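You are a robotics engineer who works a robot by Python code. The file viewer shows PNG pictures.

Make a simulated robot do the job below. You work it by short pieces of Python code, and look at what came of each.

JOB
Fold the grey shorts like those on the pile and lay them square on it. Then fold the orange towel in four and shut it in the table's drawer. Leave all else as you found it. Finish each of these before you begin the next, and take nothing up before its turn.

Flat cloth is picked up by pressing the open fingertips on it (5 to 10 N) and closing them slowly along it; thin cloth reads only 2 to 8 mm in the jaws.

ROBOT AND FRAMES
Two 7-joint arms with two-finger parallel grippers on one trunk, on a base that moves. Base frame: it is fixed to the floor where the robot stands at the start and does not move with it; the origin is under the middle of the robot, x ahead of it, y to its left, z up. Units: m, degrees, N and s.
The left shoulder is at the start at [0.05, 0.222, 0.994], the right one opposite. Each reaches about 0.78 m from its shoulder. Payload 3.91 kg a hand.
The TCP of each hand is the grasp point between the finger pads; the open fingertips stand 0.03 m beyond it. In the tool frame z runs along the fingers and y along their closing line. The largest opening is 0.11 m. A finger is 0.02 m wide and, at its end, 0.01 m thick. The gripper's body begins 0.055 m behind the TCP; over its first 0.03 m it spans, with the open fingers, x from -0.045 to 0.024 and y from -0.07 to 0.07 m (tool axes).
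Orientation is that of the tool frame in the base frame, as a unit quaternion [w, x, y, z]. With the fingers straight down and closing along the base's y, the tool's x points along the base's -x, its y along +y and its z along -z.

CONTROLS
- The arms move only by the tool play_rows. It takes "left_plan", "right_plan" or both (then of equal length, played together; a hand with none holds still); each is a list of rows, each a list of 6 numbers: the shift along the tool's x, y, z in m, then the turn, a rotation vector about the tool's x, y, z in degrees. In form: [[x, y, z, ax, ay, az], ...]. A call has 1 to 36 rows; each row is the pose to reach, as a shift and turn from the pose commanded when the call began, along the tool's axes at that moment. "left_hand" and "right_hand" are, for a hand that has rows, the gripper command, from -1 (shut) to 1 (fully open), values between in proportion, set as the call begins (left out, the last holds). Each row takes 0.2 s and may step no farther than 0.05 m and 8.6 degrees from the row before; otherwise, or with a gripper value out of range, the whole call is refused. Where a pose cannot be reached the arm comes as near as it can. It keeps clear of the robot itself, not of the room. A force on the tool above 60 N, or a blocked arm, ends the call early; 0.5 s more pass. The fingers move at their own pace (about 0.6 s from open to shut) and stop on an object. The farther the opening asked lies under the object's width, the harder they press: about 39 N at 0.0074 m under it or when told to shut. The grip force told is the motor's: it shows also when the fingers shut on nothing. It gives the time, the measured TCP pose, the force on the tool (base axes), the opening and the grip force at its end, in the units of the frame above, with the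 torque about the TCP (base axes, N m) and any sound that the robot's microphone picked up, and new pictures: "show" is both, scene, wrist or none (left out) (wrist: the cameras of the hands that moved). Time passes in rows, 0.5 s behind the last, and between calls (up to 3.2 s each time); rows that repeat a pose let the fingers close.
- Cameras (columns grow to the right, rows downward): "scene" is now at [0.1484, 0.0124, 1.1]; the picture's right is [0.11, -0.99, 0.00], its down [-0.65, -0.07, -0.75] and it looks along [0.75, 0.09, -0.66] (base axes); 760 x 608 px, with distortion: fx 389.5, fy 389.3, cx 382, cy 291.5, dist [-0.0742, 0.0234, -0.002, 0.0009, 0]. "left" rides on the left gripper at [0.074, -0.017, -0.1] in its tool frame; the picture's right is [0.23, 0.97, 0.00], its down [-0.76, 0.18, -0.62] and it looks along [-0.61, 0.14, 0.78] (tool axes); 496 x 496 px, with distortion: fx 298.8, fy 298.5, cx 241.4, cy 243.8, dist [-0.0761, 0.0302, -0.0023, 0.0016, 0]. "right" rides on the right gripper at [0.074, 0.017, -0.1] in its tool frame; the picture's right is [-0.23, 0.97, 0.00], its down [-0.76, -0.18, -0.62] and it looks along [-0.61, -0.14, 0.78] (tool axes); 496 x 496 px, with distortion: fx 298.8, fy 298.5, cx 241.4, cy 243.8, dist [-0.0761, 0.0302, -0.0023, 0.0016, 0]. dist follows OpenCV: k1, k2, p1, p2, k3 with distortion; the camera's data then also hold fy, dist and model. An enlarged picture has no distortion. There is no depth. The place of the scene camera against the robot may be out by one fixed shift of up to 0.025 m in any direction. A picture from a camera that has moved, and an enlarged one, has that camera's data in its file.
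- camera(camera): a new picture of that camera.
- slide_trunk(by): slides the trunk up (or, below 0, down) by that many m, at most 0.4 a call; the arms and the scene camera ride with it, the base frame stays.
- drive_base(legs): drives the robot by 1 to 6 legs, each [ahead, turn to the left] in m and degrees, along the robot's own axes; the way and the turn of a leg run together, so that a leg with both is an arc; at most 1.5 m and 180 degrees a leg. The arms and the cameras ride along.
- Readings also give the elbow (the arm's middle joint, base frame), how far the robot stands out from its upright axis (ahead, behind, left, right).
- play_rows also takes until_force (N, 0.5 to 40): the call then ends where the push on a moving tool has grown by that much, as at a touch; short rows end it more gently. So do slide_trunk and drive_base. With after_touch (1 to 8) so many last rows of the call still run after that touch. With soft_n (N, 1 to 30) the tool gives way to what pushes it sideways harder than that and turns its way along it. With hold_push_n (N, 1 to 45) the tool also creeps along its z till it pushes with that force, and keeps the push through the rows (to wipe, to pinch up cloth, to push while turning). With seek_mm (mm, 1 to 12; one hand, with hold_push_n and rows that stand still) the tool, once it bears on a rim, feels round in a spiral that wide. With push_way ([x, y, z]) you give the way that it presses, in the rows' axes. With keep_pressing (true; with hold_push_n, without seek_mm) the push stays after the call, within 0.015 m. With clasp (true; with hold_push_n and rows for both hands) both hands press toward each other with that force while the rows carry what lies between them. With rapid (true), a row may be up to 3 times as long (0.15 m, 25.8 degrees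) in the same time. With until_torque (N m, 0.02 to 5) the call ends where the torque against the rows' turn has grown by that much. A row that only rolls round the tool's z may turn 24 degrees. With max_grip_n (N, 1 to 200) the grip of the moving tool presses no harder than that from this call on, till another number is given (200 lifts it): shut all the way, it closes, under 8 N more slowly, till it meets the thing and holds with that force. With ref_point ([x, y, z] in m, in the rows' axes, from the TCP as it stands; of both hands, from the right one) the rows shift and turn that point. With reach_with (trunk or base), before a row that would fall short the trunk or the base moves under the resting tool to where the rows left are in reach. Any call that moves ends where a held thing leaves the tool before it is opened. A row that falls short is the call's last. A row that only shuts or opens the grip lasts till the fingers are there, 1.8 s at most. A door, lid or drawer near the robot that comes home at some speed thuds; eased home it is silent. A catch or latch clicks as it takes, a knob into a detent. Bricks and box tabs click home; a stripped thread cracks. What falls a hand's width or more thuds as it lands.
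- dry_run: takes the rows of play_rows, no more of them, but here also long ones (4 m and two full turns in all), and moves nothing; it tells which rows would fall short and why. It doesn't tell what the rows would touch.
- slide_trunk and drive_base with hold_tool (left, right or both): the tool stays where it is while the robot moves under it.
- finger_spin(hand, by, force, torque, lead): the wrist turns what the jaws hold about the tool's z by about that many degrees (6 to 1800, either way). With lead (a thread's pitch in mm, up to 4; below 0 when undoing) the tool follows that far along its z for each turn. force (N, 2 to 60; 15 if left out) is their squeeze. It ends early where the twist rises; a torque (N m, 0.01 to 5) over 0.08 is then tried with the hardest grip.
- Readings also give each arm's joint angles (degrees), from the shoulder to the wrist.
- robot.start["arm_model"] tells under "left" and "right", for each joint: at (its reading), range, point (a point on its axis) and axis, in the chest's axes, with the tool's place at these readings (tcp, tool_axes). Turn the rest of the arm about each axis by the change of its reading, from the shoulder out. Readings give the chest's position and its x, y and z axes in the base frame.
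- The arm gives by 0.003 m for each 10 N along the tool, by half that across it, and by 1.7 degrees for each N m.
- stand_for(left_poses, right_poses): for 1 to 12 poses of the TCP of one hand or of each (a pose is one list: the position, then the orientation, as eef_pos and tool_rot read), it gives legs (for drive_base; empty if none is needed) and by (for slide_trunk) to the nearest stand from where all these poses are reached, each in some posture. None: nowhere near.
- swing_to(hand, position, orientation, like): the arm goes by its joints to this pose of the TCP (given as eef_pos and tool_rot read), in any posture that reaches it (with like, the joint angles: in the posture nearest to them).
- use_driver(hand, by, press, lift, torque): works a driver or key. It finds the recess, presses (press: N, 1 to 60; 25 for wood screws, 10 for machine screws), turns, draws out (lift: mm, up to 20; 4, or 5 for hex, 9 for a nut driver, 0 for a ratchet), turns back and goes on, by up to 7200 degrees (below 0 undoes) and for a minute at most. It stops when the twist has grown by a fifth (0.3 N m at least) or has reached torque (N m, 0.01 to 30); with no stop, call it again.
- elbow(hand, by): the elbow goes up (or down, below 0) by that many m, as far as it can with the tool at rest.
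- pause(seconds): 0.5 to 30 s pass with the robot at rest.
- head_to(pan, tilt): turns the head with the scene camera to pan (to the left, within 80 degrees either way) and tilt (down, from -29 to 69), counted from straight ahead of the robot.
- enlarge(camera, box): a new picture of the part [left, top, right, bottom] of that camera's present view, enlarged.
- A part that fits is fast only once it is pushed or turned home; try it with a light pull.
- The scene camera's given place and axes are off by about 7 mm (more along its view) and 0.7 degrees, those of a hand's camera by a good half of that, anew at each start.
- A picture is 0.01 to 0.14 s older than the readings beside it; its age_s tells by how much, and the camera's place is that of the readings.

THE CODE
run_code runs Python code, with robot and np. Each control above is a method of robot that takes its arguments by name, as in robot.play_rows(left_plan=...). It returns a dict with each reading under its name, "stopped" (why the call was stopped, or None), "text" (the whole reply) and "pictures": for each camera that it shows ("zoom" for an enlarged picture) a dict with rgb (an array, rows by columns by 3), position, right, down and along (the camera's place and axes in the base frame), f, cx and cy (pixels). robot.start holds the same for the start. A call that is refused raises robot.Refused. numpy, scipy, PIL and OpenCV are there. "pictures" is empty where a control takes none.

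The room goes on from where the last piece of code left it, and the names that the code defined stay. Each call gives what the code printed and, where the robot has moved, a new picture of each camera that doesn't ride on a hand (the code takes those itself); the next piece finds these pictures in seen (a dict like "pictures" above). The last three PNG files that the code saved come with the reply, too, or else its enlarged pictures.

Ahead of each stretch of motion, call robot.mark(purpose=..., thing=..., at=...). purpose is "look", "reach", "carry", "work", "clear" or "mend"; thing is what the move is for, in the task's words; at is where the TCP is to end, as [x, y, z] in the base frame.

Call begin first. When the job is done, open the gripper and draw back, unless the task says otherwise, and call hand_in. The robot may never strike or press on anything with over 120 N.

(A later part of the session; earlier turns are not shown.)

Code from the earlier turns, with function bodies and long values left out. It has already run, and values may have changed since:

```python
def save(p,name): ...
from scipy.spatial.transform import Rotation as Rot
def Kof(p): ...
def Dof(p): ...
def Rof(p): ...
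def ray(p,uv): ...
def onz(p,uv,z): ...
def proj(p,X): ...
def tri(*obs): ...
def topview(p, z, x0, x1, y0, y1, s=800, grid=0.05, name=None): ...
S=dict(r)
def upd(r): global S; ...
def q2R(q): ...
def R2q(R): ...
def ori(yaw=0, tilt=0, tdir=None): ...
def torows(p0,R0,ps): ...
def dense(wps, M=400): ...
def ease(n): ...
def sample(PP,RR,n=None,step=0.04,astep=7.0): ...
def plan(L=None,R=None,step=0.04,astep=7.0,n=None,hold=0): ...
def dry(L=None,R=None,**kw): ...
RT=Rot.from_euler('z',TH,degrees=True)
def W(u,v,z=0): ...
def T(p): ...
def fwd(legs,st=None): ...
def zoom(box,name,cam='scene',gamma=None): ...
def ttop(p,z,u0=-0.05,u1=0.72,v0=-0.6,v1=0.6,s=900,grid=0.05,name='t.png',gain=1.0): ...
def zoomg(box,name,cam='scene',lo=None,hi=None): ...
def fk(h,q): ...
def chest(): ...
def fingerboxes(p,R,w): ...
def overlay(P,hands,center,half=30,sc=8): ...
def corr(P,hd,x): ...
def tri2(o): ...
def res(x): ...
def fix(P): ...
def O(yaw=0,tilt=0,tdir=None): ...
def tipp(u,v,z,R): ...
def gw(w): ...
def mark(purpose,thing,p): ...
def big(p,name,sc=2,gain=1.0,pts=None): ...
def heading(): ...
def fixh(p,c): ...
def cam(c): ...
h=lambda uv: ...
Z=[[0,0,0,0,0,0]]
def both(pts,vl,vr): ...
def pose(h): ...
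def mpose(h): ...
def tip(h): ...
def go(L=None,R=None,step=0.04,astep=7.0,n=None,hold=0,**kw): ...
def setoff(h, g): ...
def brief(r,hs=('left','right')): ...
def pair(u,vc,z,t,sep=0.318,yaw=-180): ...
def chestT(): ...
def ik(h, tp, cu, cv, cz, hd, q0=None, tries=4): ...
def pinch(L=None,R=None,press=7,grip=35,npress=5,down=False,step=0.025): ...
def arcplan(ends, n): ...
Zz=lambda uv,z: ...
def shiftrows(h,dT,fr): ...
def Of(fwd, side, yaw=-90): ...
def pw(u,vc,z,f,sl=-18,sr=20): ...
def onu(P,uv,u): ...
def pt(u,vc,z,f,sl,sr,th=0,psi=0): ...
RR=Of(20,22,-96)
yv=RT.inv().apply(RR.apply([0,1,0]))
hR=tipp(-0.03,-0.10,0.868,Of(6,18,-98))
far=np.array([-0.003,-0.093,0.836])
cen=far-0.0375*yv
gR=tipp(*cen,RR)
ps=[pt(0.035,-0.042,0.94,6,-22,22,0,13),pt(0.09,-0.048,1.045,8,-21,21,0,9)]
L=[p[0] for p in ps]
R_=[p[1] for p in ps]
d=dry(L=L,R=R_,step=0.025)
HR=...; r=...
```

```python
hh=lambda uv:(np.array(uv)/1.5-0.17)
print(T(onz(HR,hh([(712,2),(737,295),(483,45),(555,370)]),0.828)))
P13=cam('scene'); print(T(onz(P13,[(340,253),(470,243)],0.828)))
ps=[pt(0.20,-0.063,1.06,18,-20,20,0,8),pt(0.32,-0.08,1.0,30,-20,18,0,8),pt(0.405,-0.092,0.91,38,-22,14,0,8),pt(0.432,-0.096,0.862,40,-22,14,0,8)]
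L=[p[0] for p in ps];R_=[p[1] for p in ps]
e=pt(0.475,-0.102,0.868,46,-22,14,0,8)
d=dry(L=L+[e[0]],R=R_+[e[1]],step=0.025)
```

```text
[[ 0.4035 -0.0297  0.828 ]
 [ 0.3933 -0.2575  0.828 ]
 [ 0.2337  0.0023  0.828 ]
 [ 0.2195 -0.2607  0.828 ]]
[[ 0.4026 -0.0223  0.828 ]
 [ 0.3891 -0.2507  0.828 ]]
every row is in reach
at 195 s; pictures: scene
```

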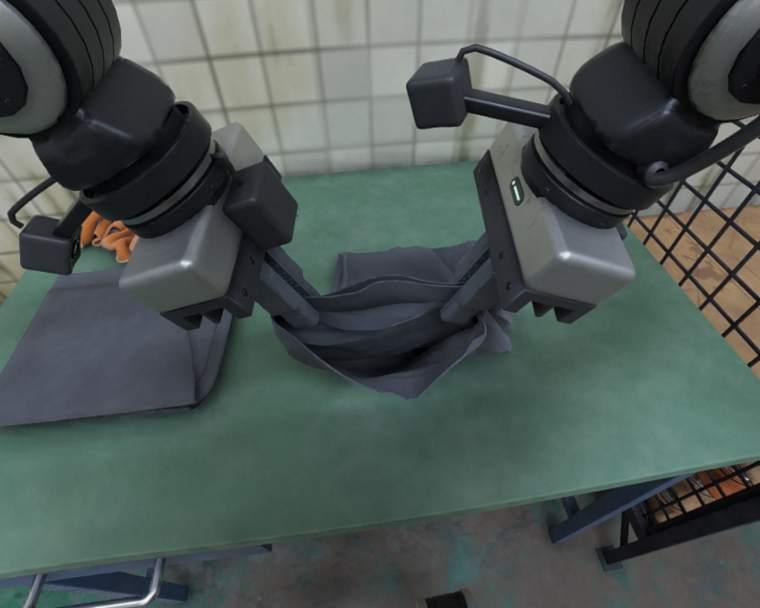

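```python
mark('work','grey shorts',L[-1][0])
r=go(L=L,R=R_,step=0.025)
P13=cam('scene'); Za=fix(zoomg([290,180,540,380],'z1.png'))
HL=cam('left');HR=cam('right');big(HL,'l.png',sc=1.5,gain=1.2);big(HR,'r.png',sc=1.5,gain=1.2)
```

```text
t 199.1 stopped None
  left F [-0.7, -1.5, -1.0] w 0.0059 g 5.4 elb [0.1  0.23 1.08] q [ 67.   6. -79.  47.  66. -36. -64.]
  right F [-2.3, 0.8, 0.2] w 0.0055 g 39.2 elb [ 0.08 -0.35  1.15] q [  82.   30. -110.   74. -129.   34.  -16.]
  tips [array([ 0.4396, -0.0407,  0.8616]), array([ 0.4242, -0.1507,  0.8612])]
at 200 s; pictures: scene, z1.png, l.png, r.png
```

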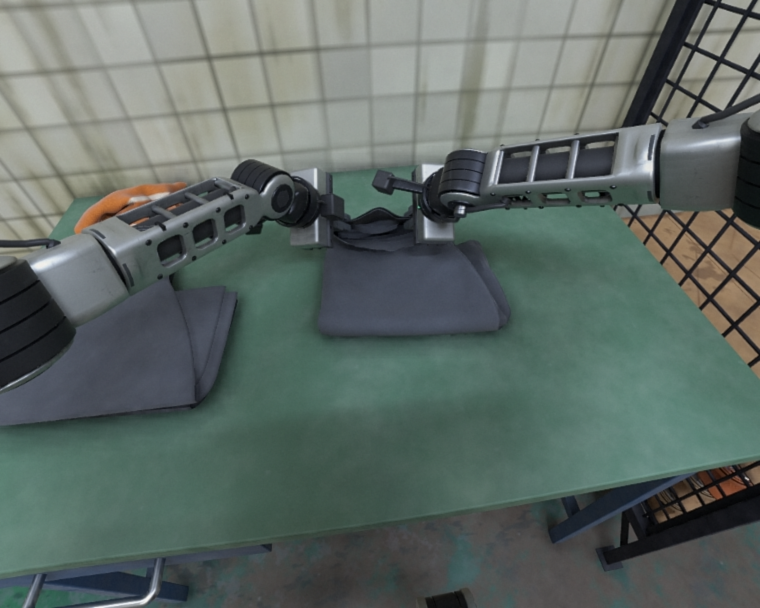

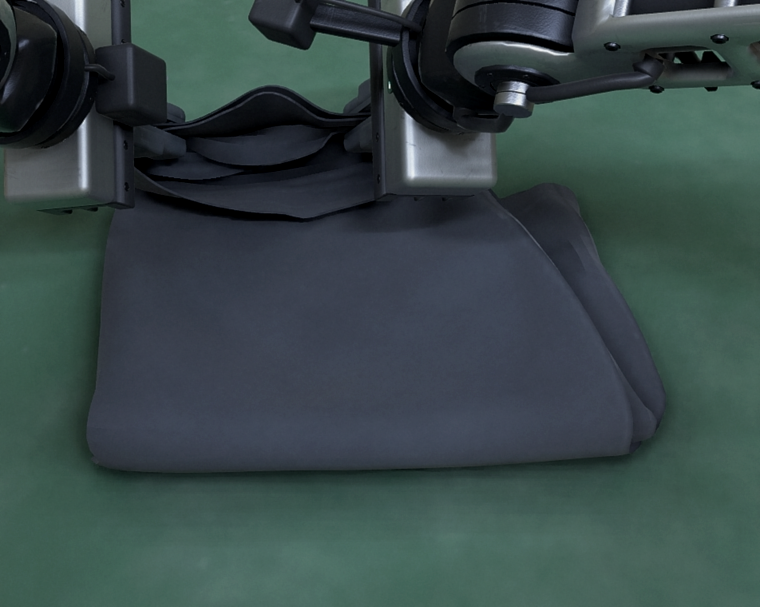

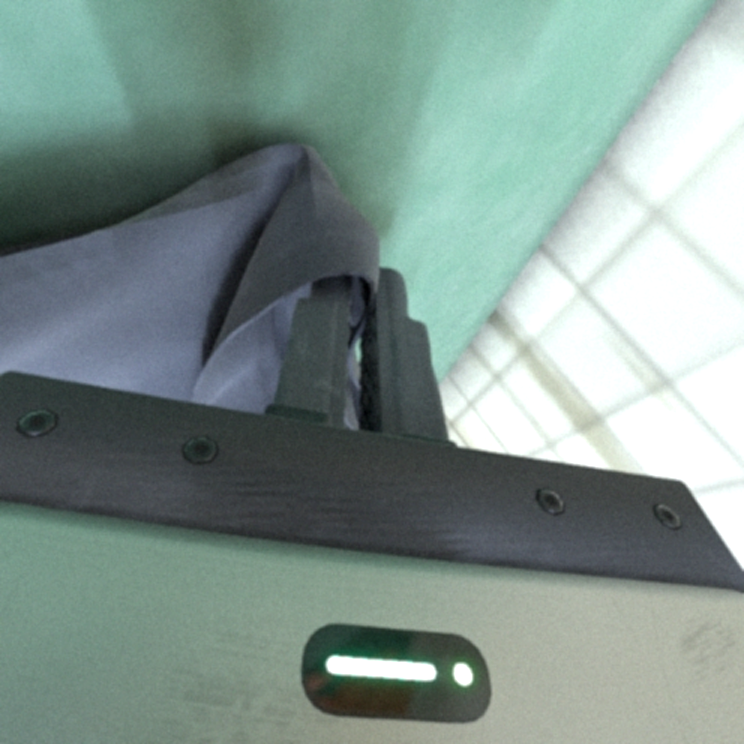

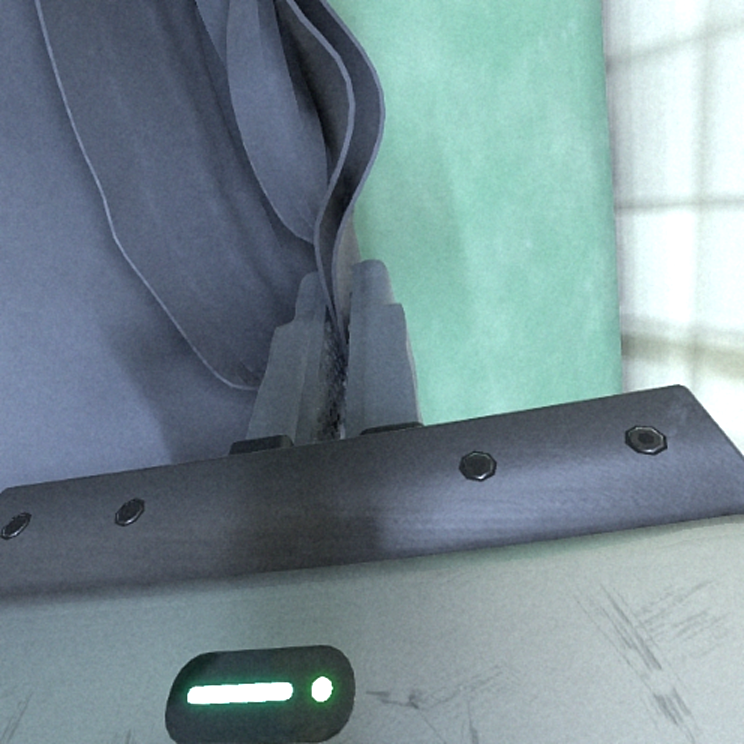

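```python
print(T(onz(Za,[(90,462),(630,452),(662,420),(570,190)],0.835)))
e0=pt(0.445,-0.098,0.872,42,-22,14,0,8); e1=pt(0.478,-0.102,0.868,46,-22,14,0,8)
mark('clear','grey shorts',e1[0][0])
r=go(L=[e0[0],e1[0]],R=[e0[1],e1[1]],n=5,left_hand=gw(0.06),right_hand=gw(0.06))
L=[tipp(0.47,-0.04,0.92,Of(46,-22,-98)),tipp(0.30,0.06,0.98,Of(25,-18,-98)),tipp(0.20,0.12,0.97,Of(12,-12,-98))]
R_=[tipp(0.455,-0.165,0.92,Of(46,14,-98)),tipp(0.30,-0.27,0.98,Of(25,10,-98)),tipp(0.18,-0.33,0.97,Of(12,8,-98))]
d=dry(L=L,R=R_)
if 'every row' in d['text']:
    r=go(L=L,R=R_)
    P14=cam('scene'); Za=fix(zoomg([290,180,540,380],'z1.png')); ttop(P14,0.836,u0=0.1,u1=0.55,v0=-0.35,v1=0.1,s=1600,gain=1.5,grid=0.025)
```

```text
[[ 0.2323  0.0218  0.835 ]
 [ 0.1951 -0.2299  0.835 ]
 [ 0.2108 -0.2519  0.835 ]
 [ 0.38   -0.2629  0.835 ]]
t 201.2 stopped None
  left F [0.3, -1.8, -0.7] w 0.0597 g 0.0 elb [0.1  0.17 1.09] q [ 68.  -8. -71.  20.  78. -28. -91.]
  right F [0.7, 1.0, -0.6] w 0.0601 g 0.2 elb [ 0.09 -0.33  1.14] q [  81.   25. -110.   63. -132.   28.  -16.]
  tips [array([ 0.4856, -0.0471,  0.8684]), array([ 0.4702, -0.1563,  0.8693])]
every row is in reach
t 204.0 stopped None
  left F [1.5, -0.7, 0.2] w 0.0597 g 0.2 elb [0.04 0.43 1.16] q [ 81.  47. -81. 117.  78. -79. -29.]
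  right F [1.2, 1.1, -0.8] w 0.0601 g 0.1 elb [-0.11 -0.51  1.21] q [ 109.   79. -113.  115.  -88.   71.  -48.]
  tips [array([0.2008, 0.1207, 0.9706]), array([ 0.1805, -0.33  ,  0.9705])]
at 204 s; pictures: scene, z1.png, t.png
```

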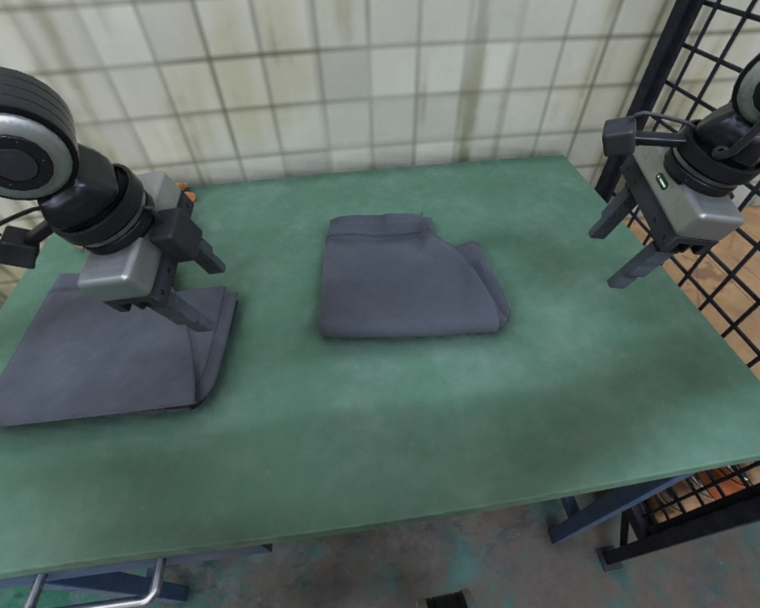

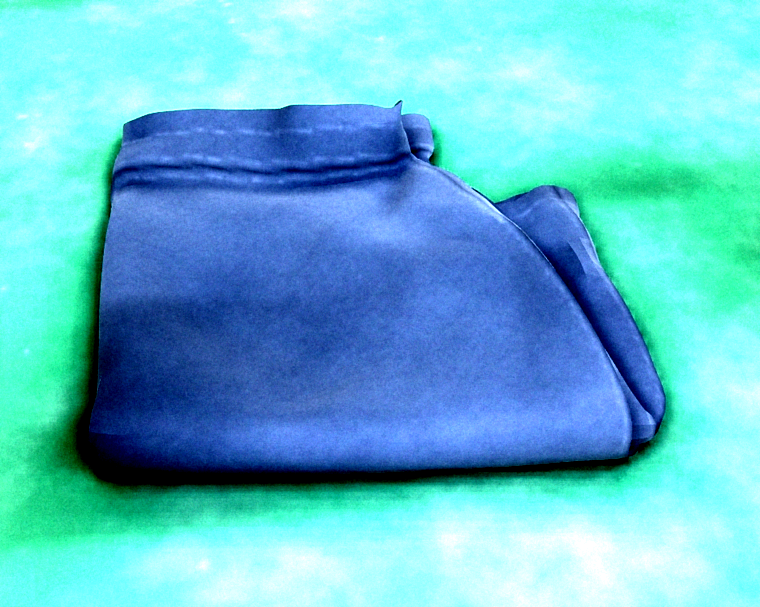

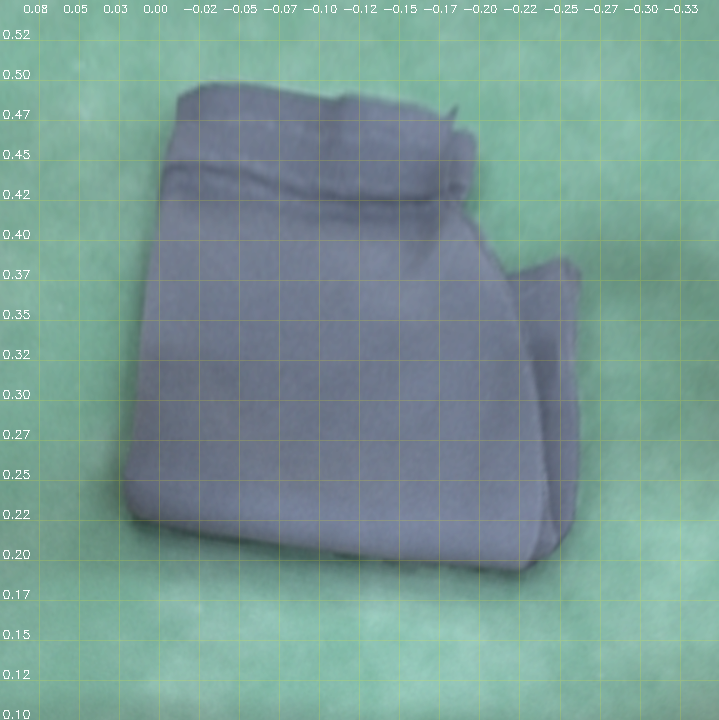

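```python
PSI=7.0; a_=np.array([np.cos(np.radians(PSI)),-np.sin(np.radians(PSI)),0]); n_=np.array([np.sin(np.radians(PSI)),np.cos(np.radians(PSI)),0])
O0=np.array([0.226,0.021,0])
def Og(f,side=0,psi=PSI): return RT*Rot.from_euler('z',-psi,degrees=True)*RT.inv()*Of(f,side)
def byfar(F,w,R):
    return tipp(*(np.array(F)-w/2*RT.inv().apply(R.apply([0,1,0]))),R)
FL=O0+0.045*a_-0.035*n_+[0,0,0.838]; FR=O0+0.045*a_-0.218*n_+[0,0,0.838]
gL=byfar(FL,0.065,Og(11)); gR=byfar(FR,0.065,Og(11))
hL=(gL[0]+[0,0,0.07],gL[1]); hR=(gR[0]+[0,0,0.07],gR[1])
d=dry(L=[hL,gL],R=[hR,gR])
if 'every row' in d['text']:
    mark('reach','grey shorts',hL[0])
    r=go(L=[hL],R=[hR],left_hand=gw(0.065),right_hand=gw(0.065))
    HL=cam('left');HR=cam('right')
    big(HL,'l.png',pts=fingerboxes(*gL,0.065),gain=1.2); big(HR,'r.png',pts=fingerboxes(*gR,0.065),gain=1.2)
```

```text
every row is in reach
t 205.6 stopped None
  left F [0.5, 0.8, 1.1] w 0.0647 g 0.1 elb [0.11 0.27 1.13] q [ 79.  12. -90.  90.  69. -84. -18.]
  right F [2.3, -0.6, 1.8] w 0.0651 g 0.0 elb [ 0.03 -0.42  1.22] q [ 100.   46. -117.  112. -102.   66.  -15.]
  tips [array([ 0.2339, -0.0163,  0.9016]), array([ 0.2127, -0.1969,  0.9018])]
at 206 s; pictures: scene, l.png, r.png
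```

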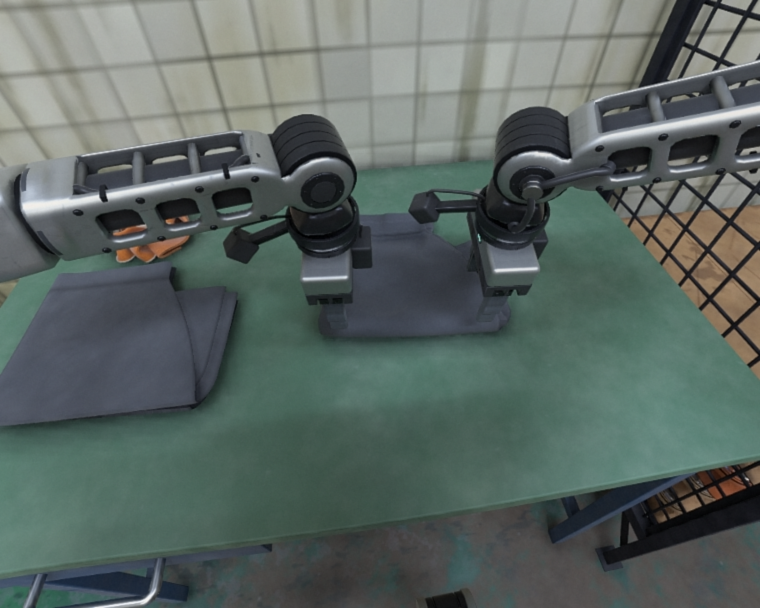

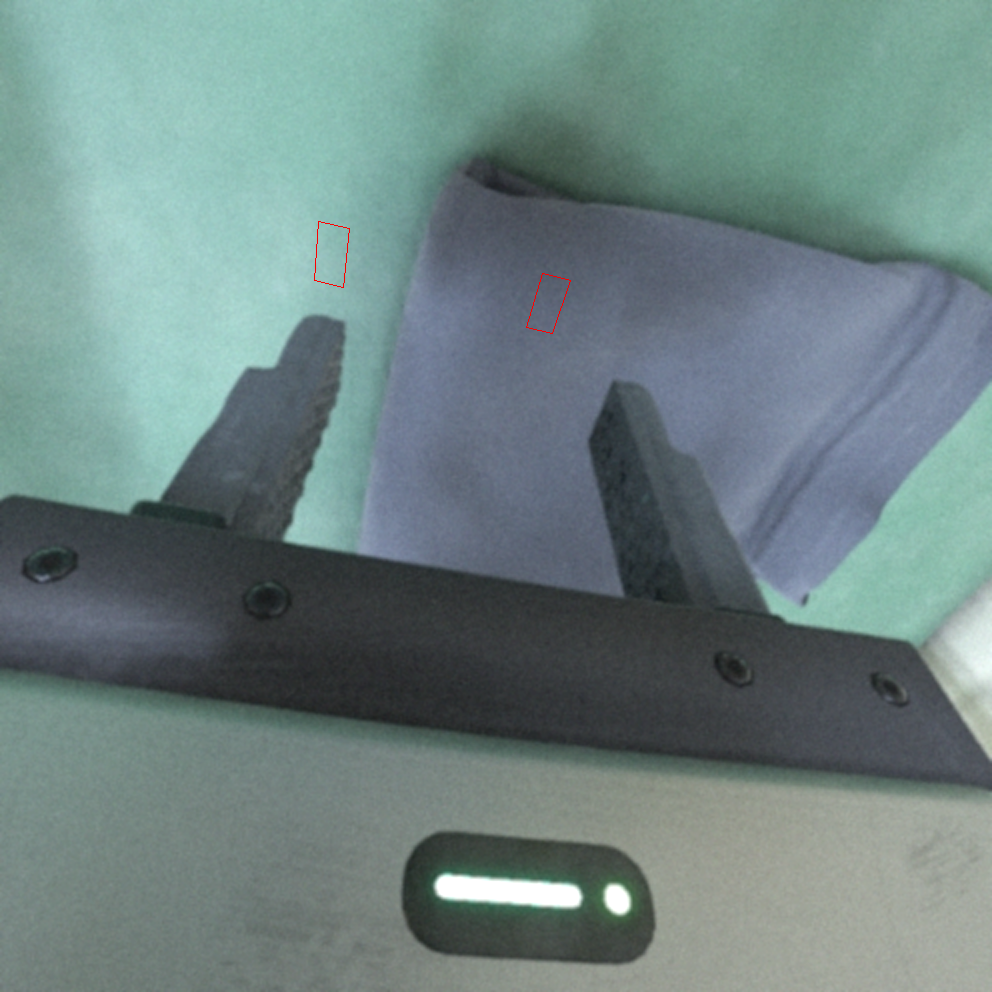

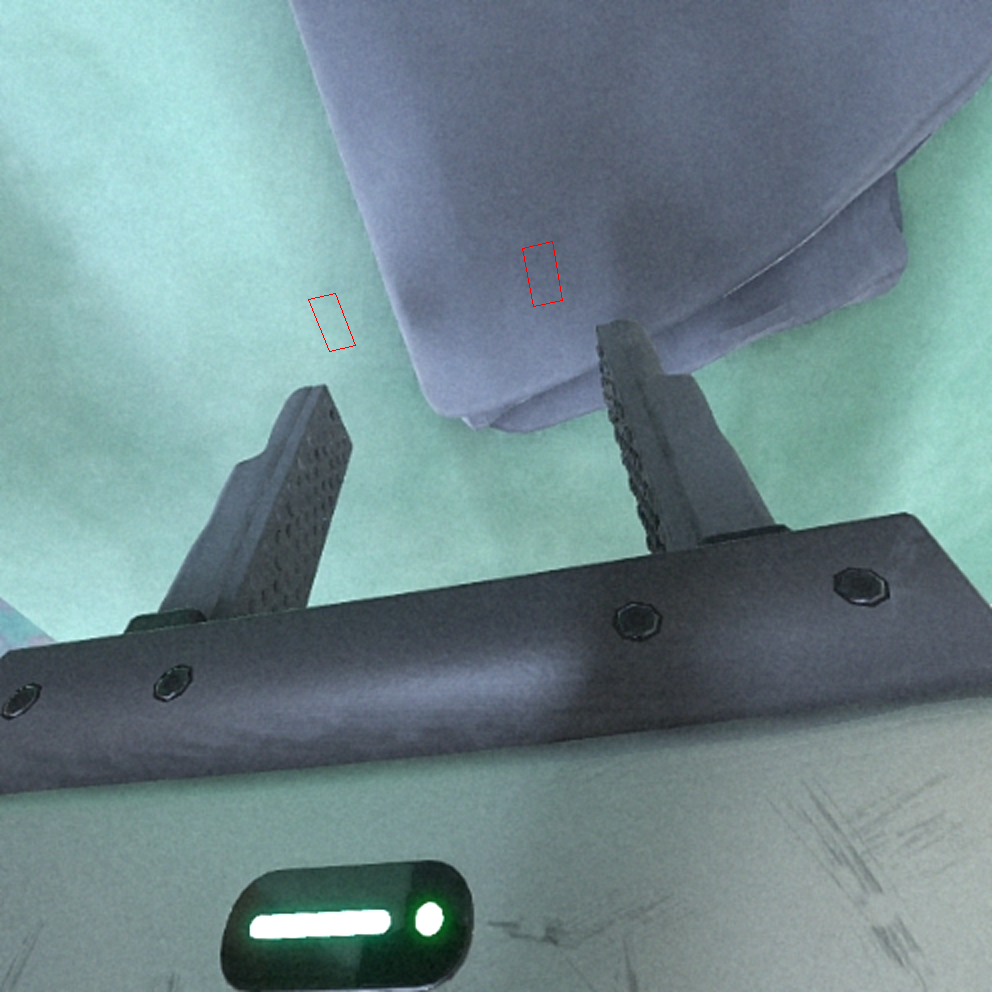

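```python
FL=O0+0.054*a_-0.034*n_+[0,0,0.839]; FR=O0+0.052*a_-0.222*n_+[0,0,0.839]
gL=byfar(FL,0.065,Og(11)); gR=byfar(FR,0.065,Og(11))
mark('reach','grey shorts',gL[0])
r=go(L=[gL],R=[gR],step=0.025)
r=upd(robot.play_rows(left_plan=Z*4,right_plan=Z*4,hold_push_n=7)); brief(r); print(tip('left'),tip('right'))
setoff('left',gL);setoff('right',gR)
def farpt(h,w): return tip(h)+w/2*RT.inv().apply(mpose(h)[1].apply([0,1,0]))
FL=farpt('left',0.065);FR=farpt('right',0.065); print(FL,FR)
dz=np.array([0,0,-0.002])
r=go(L=[byfar(FL+dz,0.036,Og(19))],R=[byfar(FR+dz,0.036,Og(19))],n=2,left_hand=gw(0.036),right_hand=gw(0.036))
big(cam('left'),'l.png',sc=1.5,gain=1.2);big(cam('right'),'r.png',sc=1.5,gain=1.2)
```

```text
t 206.7 stopped None
  left F [-0.7, -0.5, 1.4] w 0.0647 g 0.1 elb [0.11 0.26 1.1 ] q [ 72.  10. -94.  81.  63. -76. -21.]
  right F [0.8, 1.3, 1.6] w 0.0651 g 0.2 elb [ 0.05 -0.41  1.19] q [  92.   43. -121.  106. -110.   58.  -13.]
  tips [array([ 0.2448, -0.0146,  0.8328]), array([ 0.2188, -0.2019,  0.8335])]
t 208.0 stopped None
  left F [0.8, -0.4, 1.7] w 0.0647 g 0.0 elb [0.1  0.26 1.1 ] q [ 72.  10. -95.  81.  63. -76. -21.]
  right F [1.6, 1.0, 4.0] w 0.0655 g 0.4 elb [ 0.05 -0.41  1.19] q [  91.   43. -121.  105. -110.   57.  -13.]
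[ 0.2452 -0.0146  0.8282] [ 0.2203 -0.2013  0.8296]
[ 0.2769 -0.0184  0.8344] [ 0.2519 -0.2054  0.836 ]
t 209.1 stopped None
  left F [-1.8, -0.3, 0.4] w 0.0359 g 0.7 elb [0.1  0.26 1.1 ] q [ 72.  11. -96.  84.  54. -72. -16.]
  right F [-0.7, 2.3, -1.2] w 0.0359 g 0.1 elb [ 0.05 -0.41  1.18] q [  91.   44. -122.  107. -121.   56.   -6.]
  tips [array([ 0.2602, -0.016 ,  0.8295]), array([ 0.2342, -0.2033,  0.8298])]
at 210 s; pictures: scene, l.png, r.png
```

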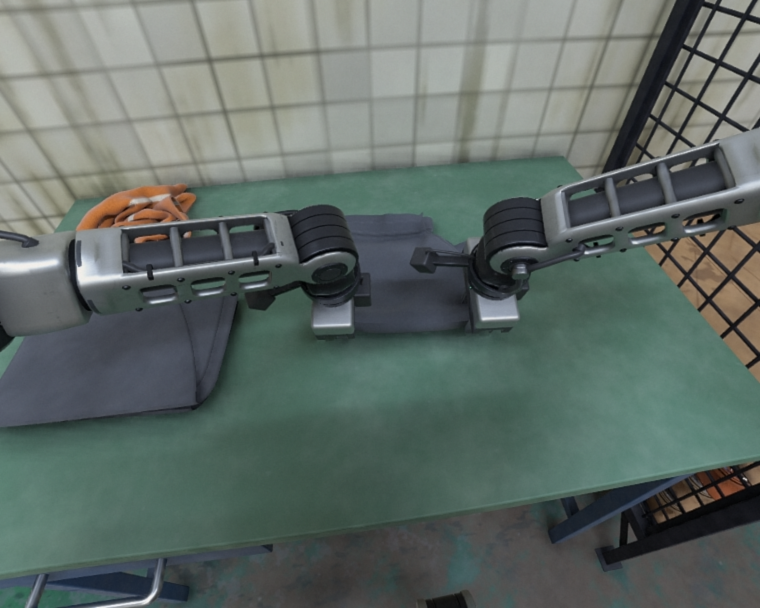

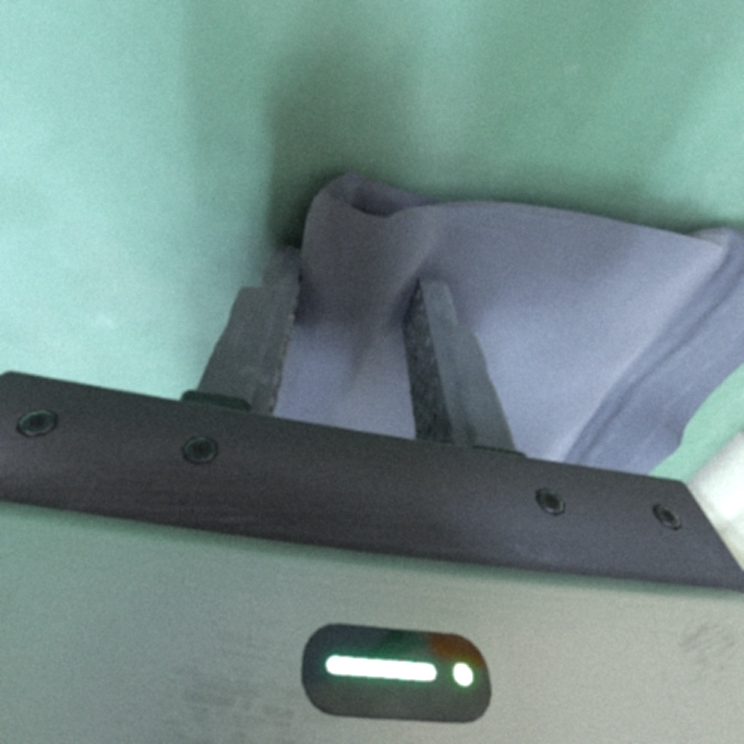

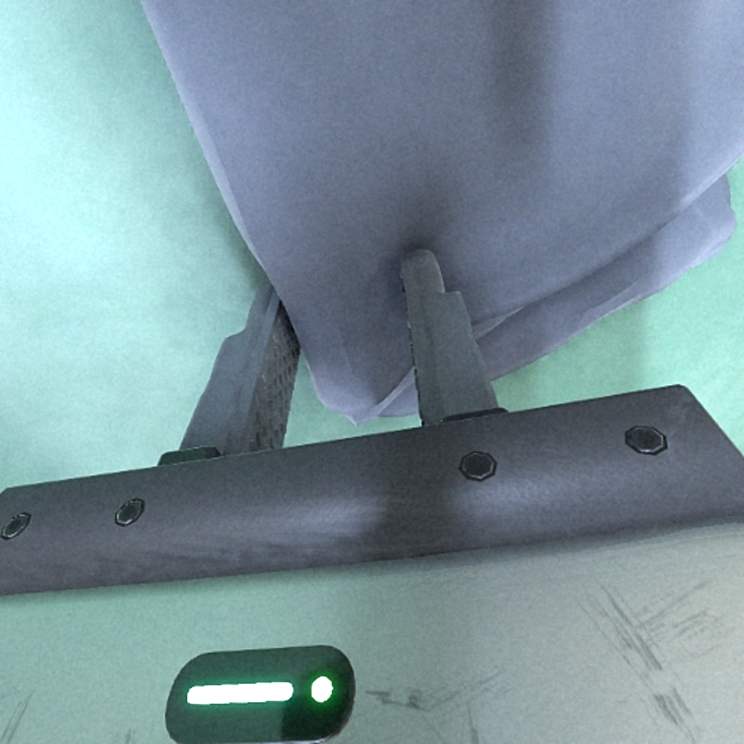

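```python
FL2=FL.copy();FR2=FR.copy();FL2[2]=0.8315;FR2[2]=0.8315
r=go(L=[byfar(FL2,0.014,Og(29))],R=[byfar(FR2,0.014,Og(29))],n=2,hold=3,left_hand=-1,right_hand=-1,max_grip_n=200)
big(cam('left'),'l.png',sc=1.5,gain=1.2)
gripL,gripR=tip('left'),tip('right')
if min(S['left_gripper_width'],S['right_gripper_width'])>0.005:
    L=[tipp(*(gripL+0.02*a_+[0,0,0.07]),Og(26))];R_=[tipp(*(gripR+0.02*a_+[0,0,0.07]),Og(26))]
    mark('carry','grey shorts',L[0][0])
    r=go(L=L,R=R_,step=0.025)
    Za=fix(zoomg([290,180,540,380],'z1.png'))
big(cam('right'),'r.png',sc=1.5,gain=1.2)
```

```text
t 211.6 stopped None
  left F [-0.2, -1.2, 5.1] w 0.0101 g 38.0 elb [0.1  0.27 1.09] q [ 71.  12. -99.  89.  41. -70.  -8.]
  right F [-0.2, 0.9, 8.1] w 0.009 g 29.2 elb [ 0.04 -0.42  1.17] q [  87.   45. -122.  111. -141.   58.    7.]
  tips [array([ 0.2701, -0.0186,  0.8306]), array([ 0.2469, -0.2041,  0.8319])]
t 212.9 stopped None
  left F [-1.0, -1.7, -1.4] w 0.0101 g 37.4 elb [0.11 0.26 1.13] q [ 79.  12. -94.  88.  54. -76. -15.]
  right F [1.2, 0.6, -2.3] w 0.0082 g 26.6 elb [ 0.04 -0.42  1.22] q [  99.   46. -119.  110. -119.   60.   -8.]
  tips [array([ 0.2903, -0.0209,  0.9   ]), array([ 0.2678, -0.2063,  0.9012])]
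at 213 s; pictures: scene, l.png, z1.png, r.png
```

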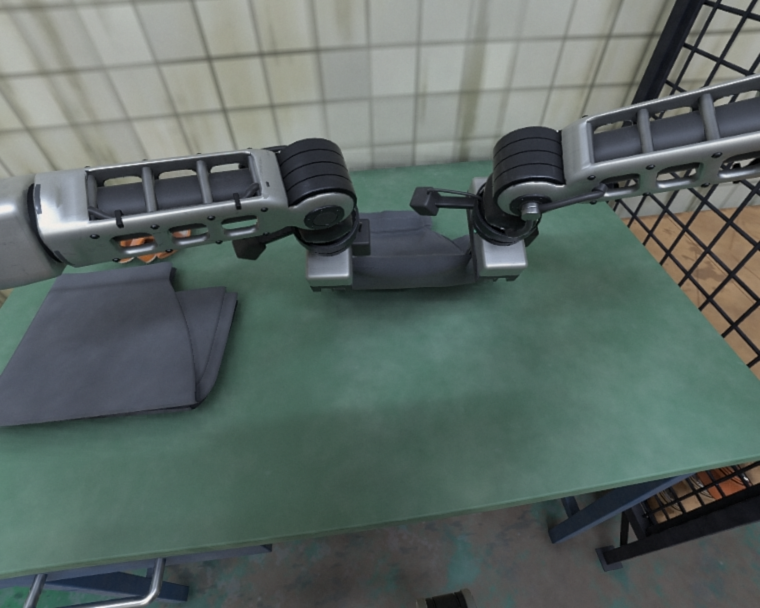

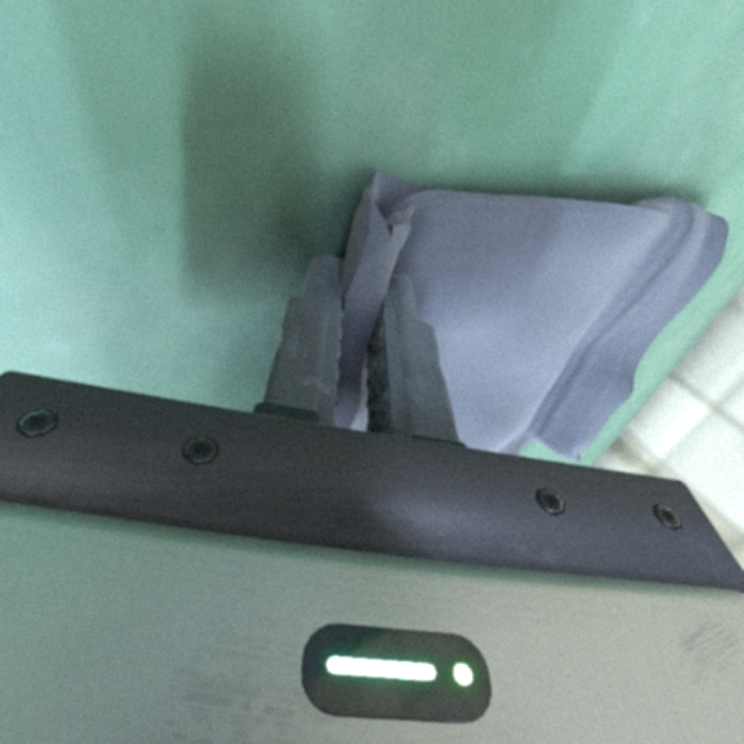

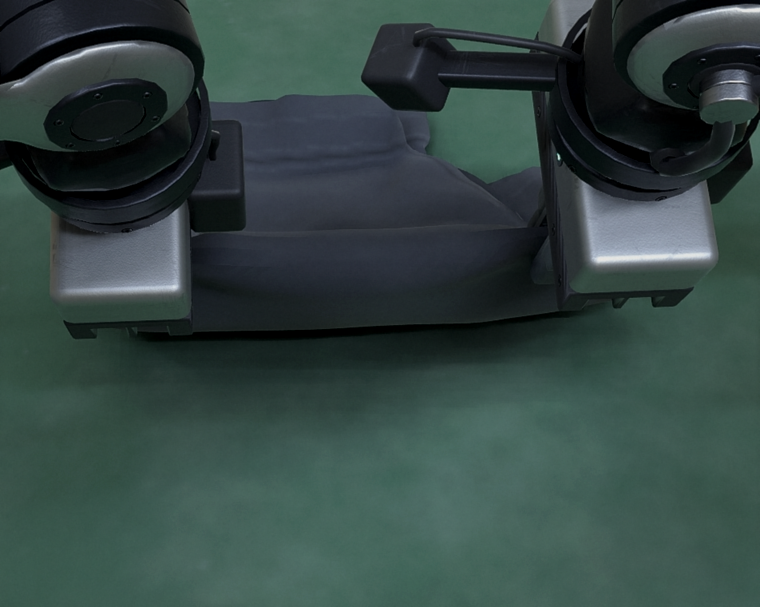

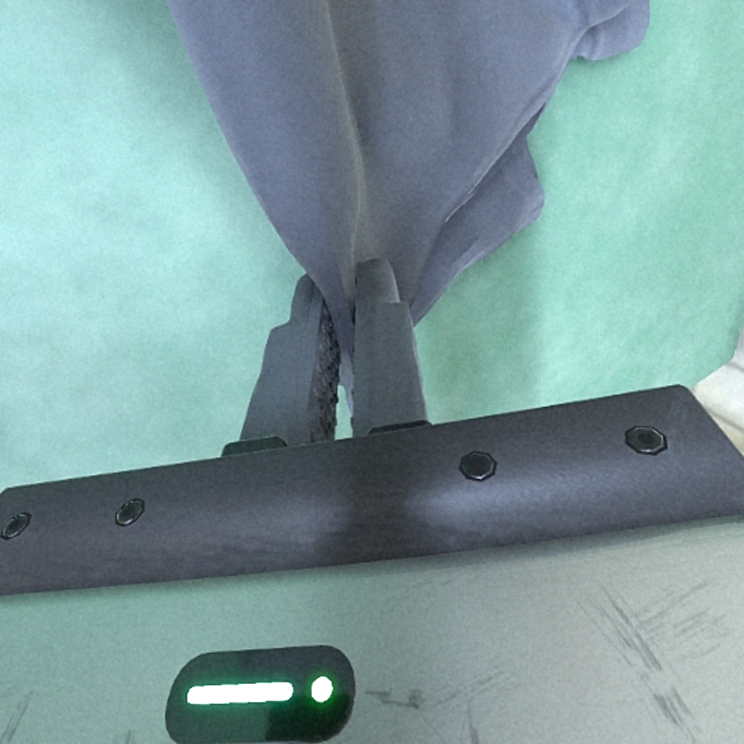

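```python
SEP2=float(np.linalg.norm((gripL-gripR)[:2])); print(SEP2,(gripL-O0)@a_,(gripL-O0)@n_,(gripR-O0)@a_,(gripR-O0)@n_)
def pk(u,v,z,f,psi=0,sl=0,sr=0):
    d=np.array([np.sin(np.radians(psi)),np.cos(np.radians(psi)),0])*SEP2/2;c=np.array([u,v,z])
    return tipp(*(c+d),Og(f,sl,psi)),tipp(*(c-d),Og(f,sr,psi))
ps=[pk(0.33,-0.12,0.98,26,7),pk(0.375,-0.125,1.04,28,7)]
L=[p[0] for p in ps];R_=[p[1] for p in ps]
mark('carry','grey shorts',L[-1][0])
r=go(L=L,R=R_,step=0.025)
Za=fix(zoomg([290,110,560,326],'z1.png'))
big(cam('left'),'l.png',sc=1.5,gain=1.2);big(cam('right'),'r.png',sc=1.5,gain=1.2)
```

```text
0.18696563560577886 0.04856405016499892 -0.03391630493517878 0.04813432951031389 -0.22088144670666465
t 215.2 stopped None
  left F [0.3, -1.6, -1.2] w 0.0101 g 37.5 elb [0.12 0.22 1.2 ] q [ 91.   2. -83.  62.  66. -80. -37.]
  right F [-0.1, 1.2, -1.9] w 0.0082 g 26.2 elb [ 0.05 -0.4   1.27] q [ 110.   40. -111.   90.  -99.   66.  -30.]
  tips [array([ 0.3863, -0.0325,  1.0394]), array([ 0.3629, -0.2178,  1.0396])]
at 216 s; pictures: scene, z1.png, l.png, r.png
```

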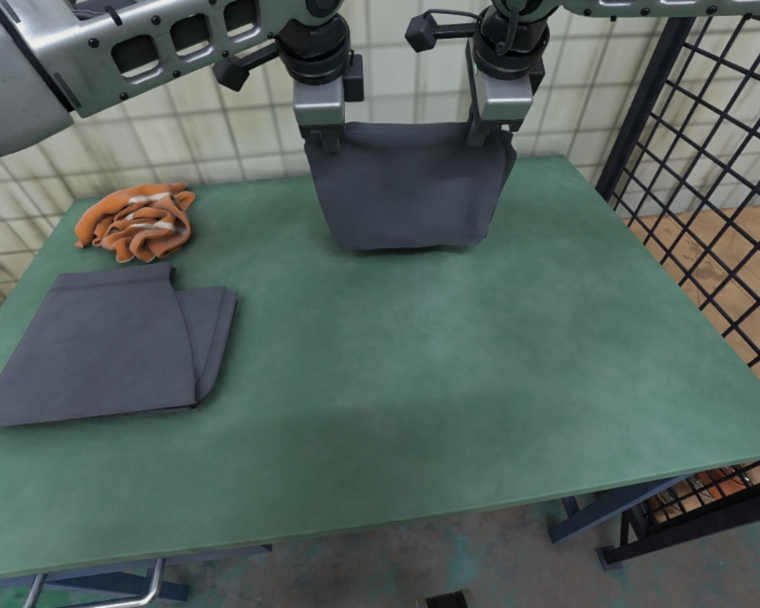

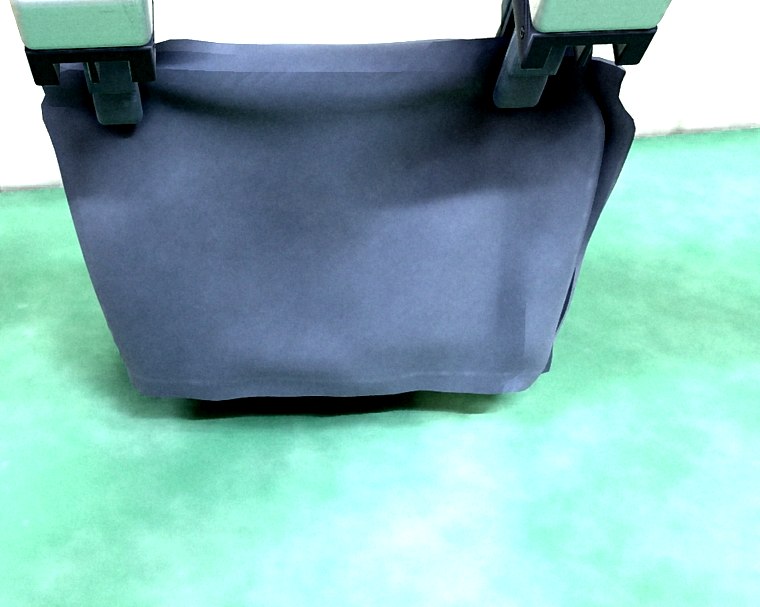

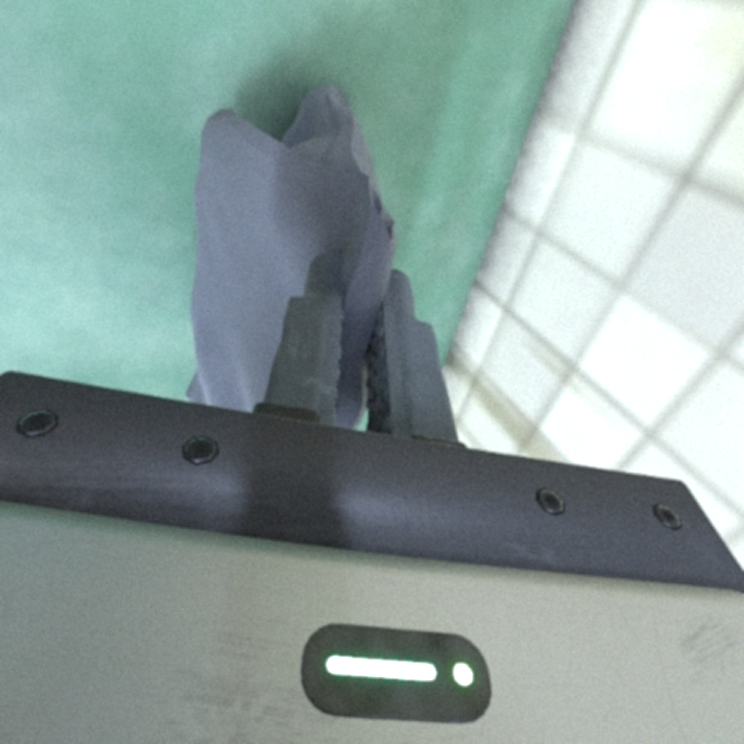

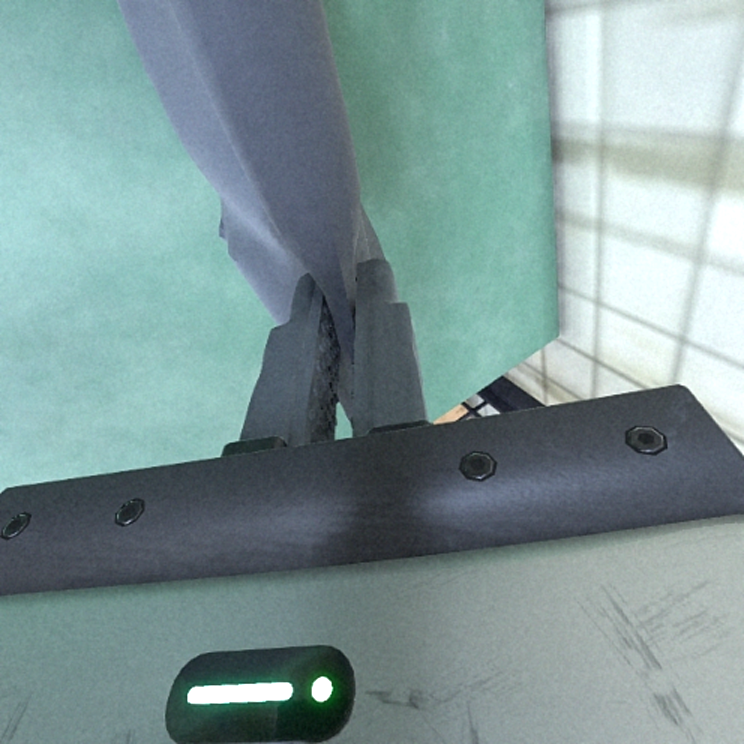

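```python
ps=[pk(0.36,-0.09,1.12,36,13,0,6)]
L=[p[0] for p in ps];R_=[p[1] for p in ps]
mark('carry','grey shorts',W(0.38,0.21,1.145))
r=go(L=L,R=R_,step=0.025)
r=upd(robot.drive_base(legs=[[0,19]])); brief(r); print(chestT(),tip('left'),tip('right'))
r=upd(robot.head_to(pan=14,tilt=45))
P15=cam('scene'); HL=cam('left'); big(HL,'l.png',sc=2,gain=1.2)
Za=fix(zoomg([230,170,510,394],'z1.png'))
```

```text
t 217.9 stopped None
  left F [-0.1, -3.0, -2.6] w 0.0097 g 37.3 elb [0.11 0.27 1.23] q [ 98.  13. -80.  75.  67. -80. -40.]
  right F [1.7, 0.4, -3.1] w 0.0082 g 26.8 elb [ 0.03 -0.4   1.3 ] q [ 118.   41. -106.  100. -102.   71.  -18.]
  tips [array([0.382 , 0.0009, 1.1201]), array([ 0.3398, -0.1805,  1.1199])]
t 219.7 stopped None
  left F [0.2, -2.7, -1.2] w 0.0097 g 37.4 elb [0.01 0.37 1.23] q [ 98.  13. -80.  75.  67. -80. -40.]
  right F [-0.7, 0.5, -2.8] w 0.0082 g 26.4 elb [ 0.15 -0.29  1.3 ] q [ 118.   41. -106.  100. -102.   71.  -17.]
(array([-0.2285,  0.0036,  1.1899]), np.float64(18.842398000550805)) [0.349  0.2022 1.1196] [0.3686 0.0171 1.1197]
at 222 s; pictures: scene, l.png, z1.png
```

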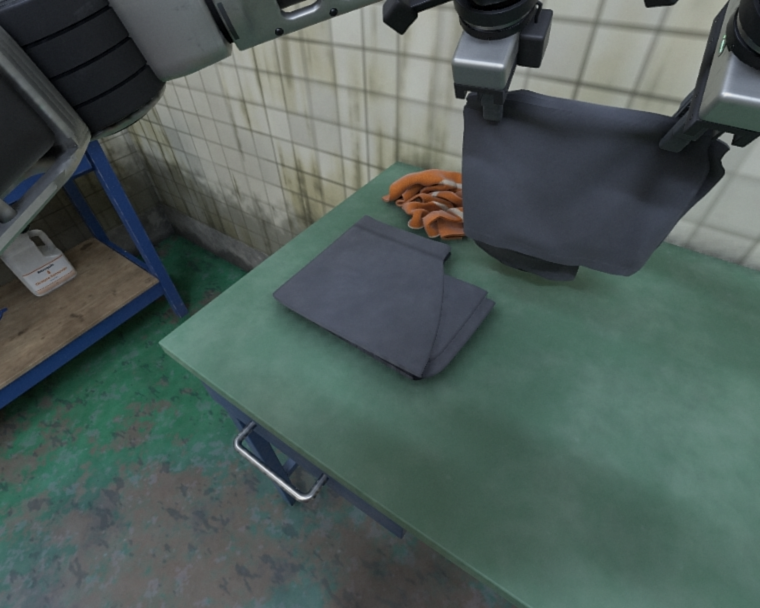

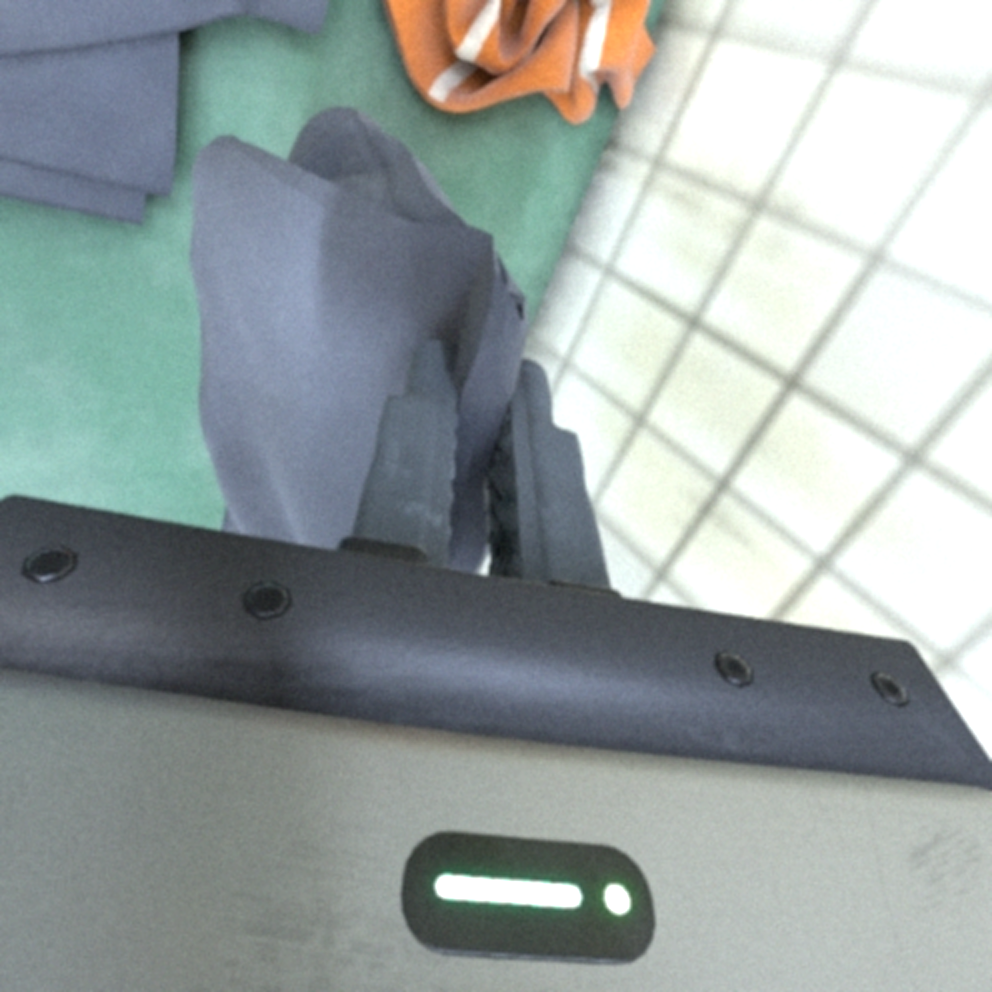

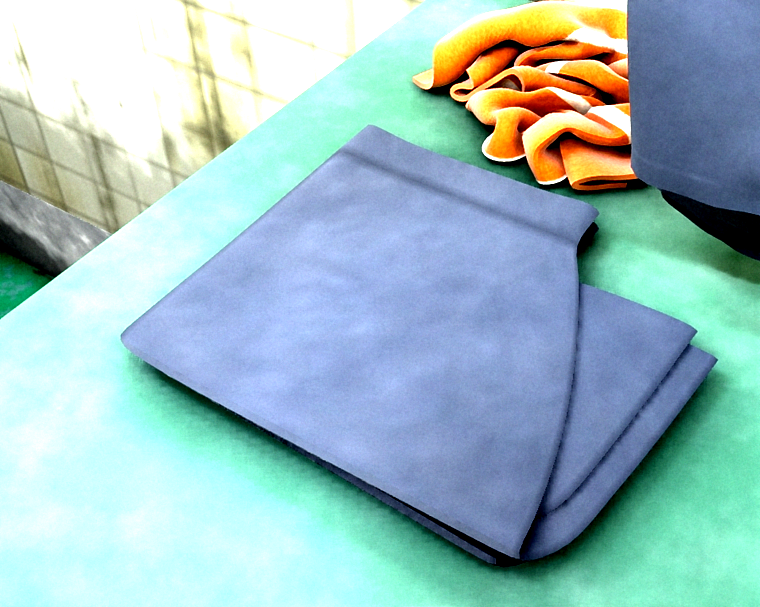

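```python
for n,o in dict(leg1=[(HL,h((168,194))),(Za,(697,331))],leg2=[(HL,h((140,223))),(Za,(717,360))],wr=[(HL,h((322,32))),(Za,(598,211))],notch=[(HL,h((181,33))),(Za,(580,284))]).items():
    X,e=tri2(o); print(n,T(X),e)
print(T(onz(Za,[(122,338),(370,124),(598,211),(520,557)],0.846)))
print('towel',T(onz(Za,[(503,162),(550,185),(575,191)],0.82)))
VC=0.312
path=[pk(0.43,VC,1.10,46,1,-2,12),pk(0.40,VC,1.058,44,1,-2,11),pk(0.335,VC,0.985,40,1,-2,9),pk(0.262,VC,0.925,36,1,-2,6),pk(0.197,VC,0.868,32,1,-2,5)]
d=dry(L=[p[0] for p in path],R=[p[1] for p in path],step=0.03)
```

```text
leg1 [0.348  0.1604 0.8372] [ 2.5854  4.5964 -2.4488  0.5473]
leg2 [0.3343 0.1417 0.8343] [ 2.5068  4.1338 -2.3312  0.5367]
wr [0.422  0.2601 0.8387] [ 1.5622  4.6701 -1.8519  0.2931]
notch [0.3505 0.2389 0.8373] [ 2.2087  5.009  -1.8975  0.1996]
[[0.1585 0.4456 0.846 ]
 [0.4224 0.444  0.846 ]
 [0.4157 0.2543 0.846 ]
 [0.1489 0.1718 0.846 ]]
towel [[0.4638 0.3521 0.82  ]
 [0.4566 0.3088 0.82  ]
 [0.4595 0.29   0.82  ]]
every row is in reach
at 223 s; pictures: scene
```

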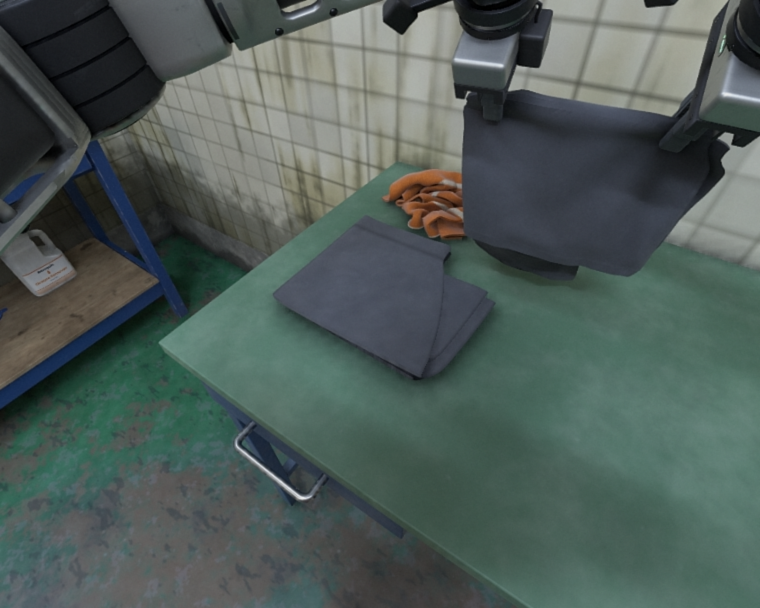

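```python
VC=0.314
path=[pk(0.428,VC,1.10,46,1,-2,12),pk(0.402,VC,1.056,44,1,-2,11),pk(0.338,VC,0.983,40,1,-2,9),pk(0.265,VC,0.923,36,1,-2,6),pk(0.200,VC,0.868,32,1,-2,5)]
mark('carry','grey shorts',path[-1][0][0])
r=go(L=[path[0][0]],R=[path[0][1]],step=0.025)
Za=fix(zoomg([290,60,540,290],'z1.png'))
big(cam('left'),'l.png',sc=1.5,gain=1.2);big(cam('right'),'r.png',sc=1.5,gain=1.2)
```

```text
t 225.9 stopped None
  left F [0.8, -4.3, -2.0] w 0.0097 g 36.3 elb [-0.01  0.4   1.19] q [ 90.  20. -70.  42.  77. -57. -91.]
  right F [-0.8, 1.1, -2.3] w 0.0082 g 26.7 elb [ 0.16 -0.09  1.26] q [ 105.    2. -105.   58. -112.   63.  -10.]
  tips [array([0.429 , 0.4068, 1.0999]), array([0.4259, 0.221 , 1.1004])]
at 227 s; pictures: scene, z1.png, l.png, r.png
```

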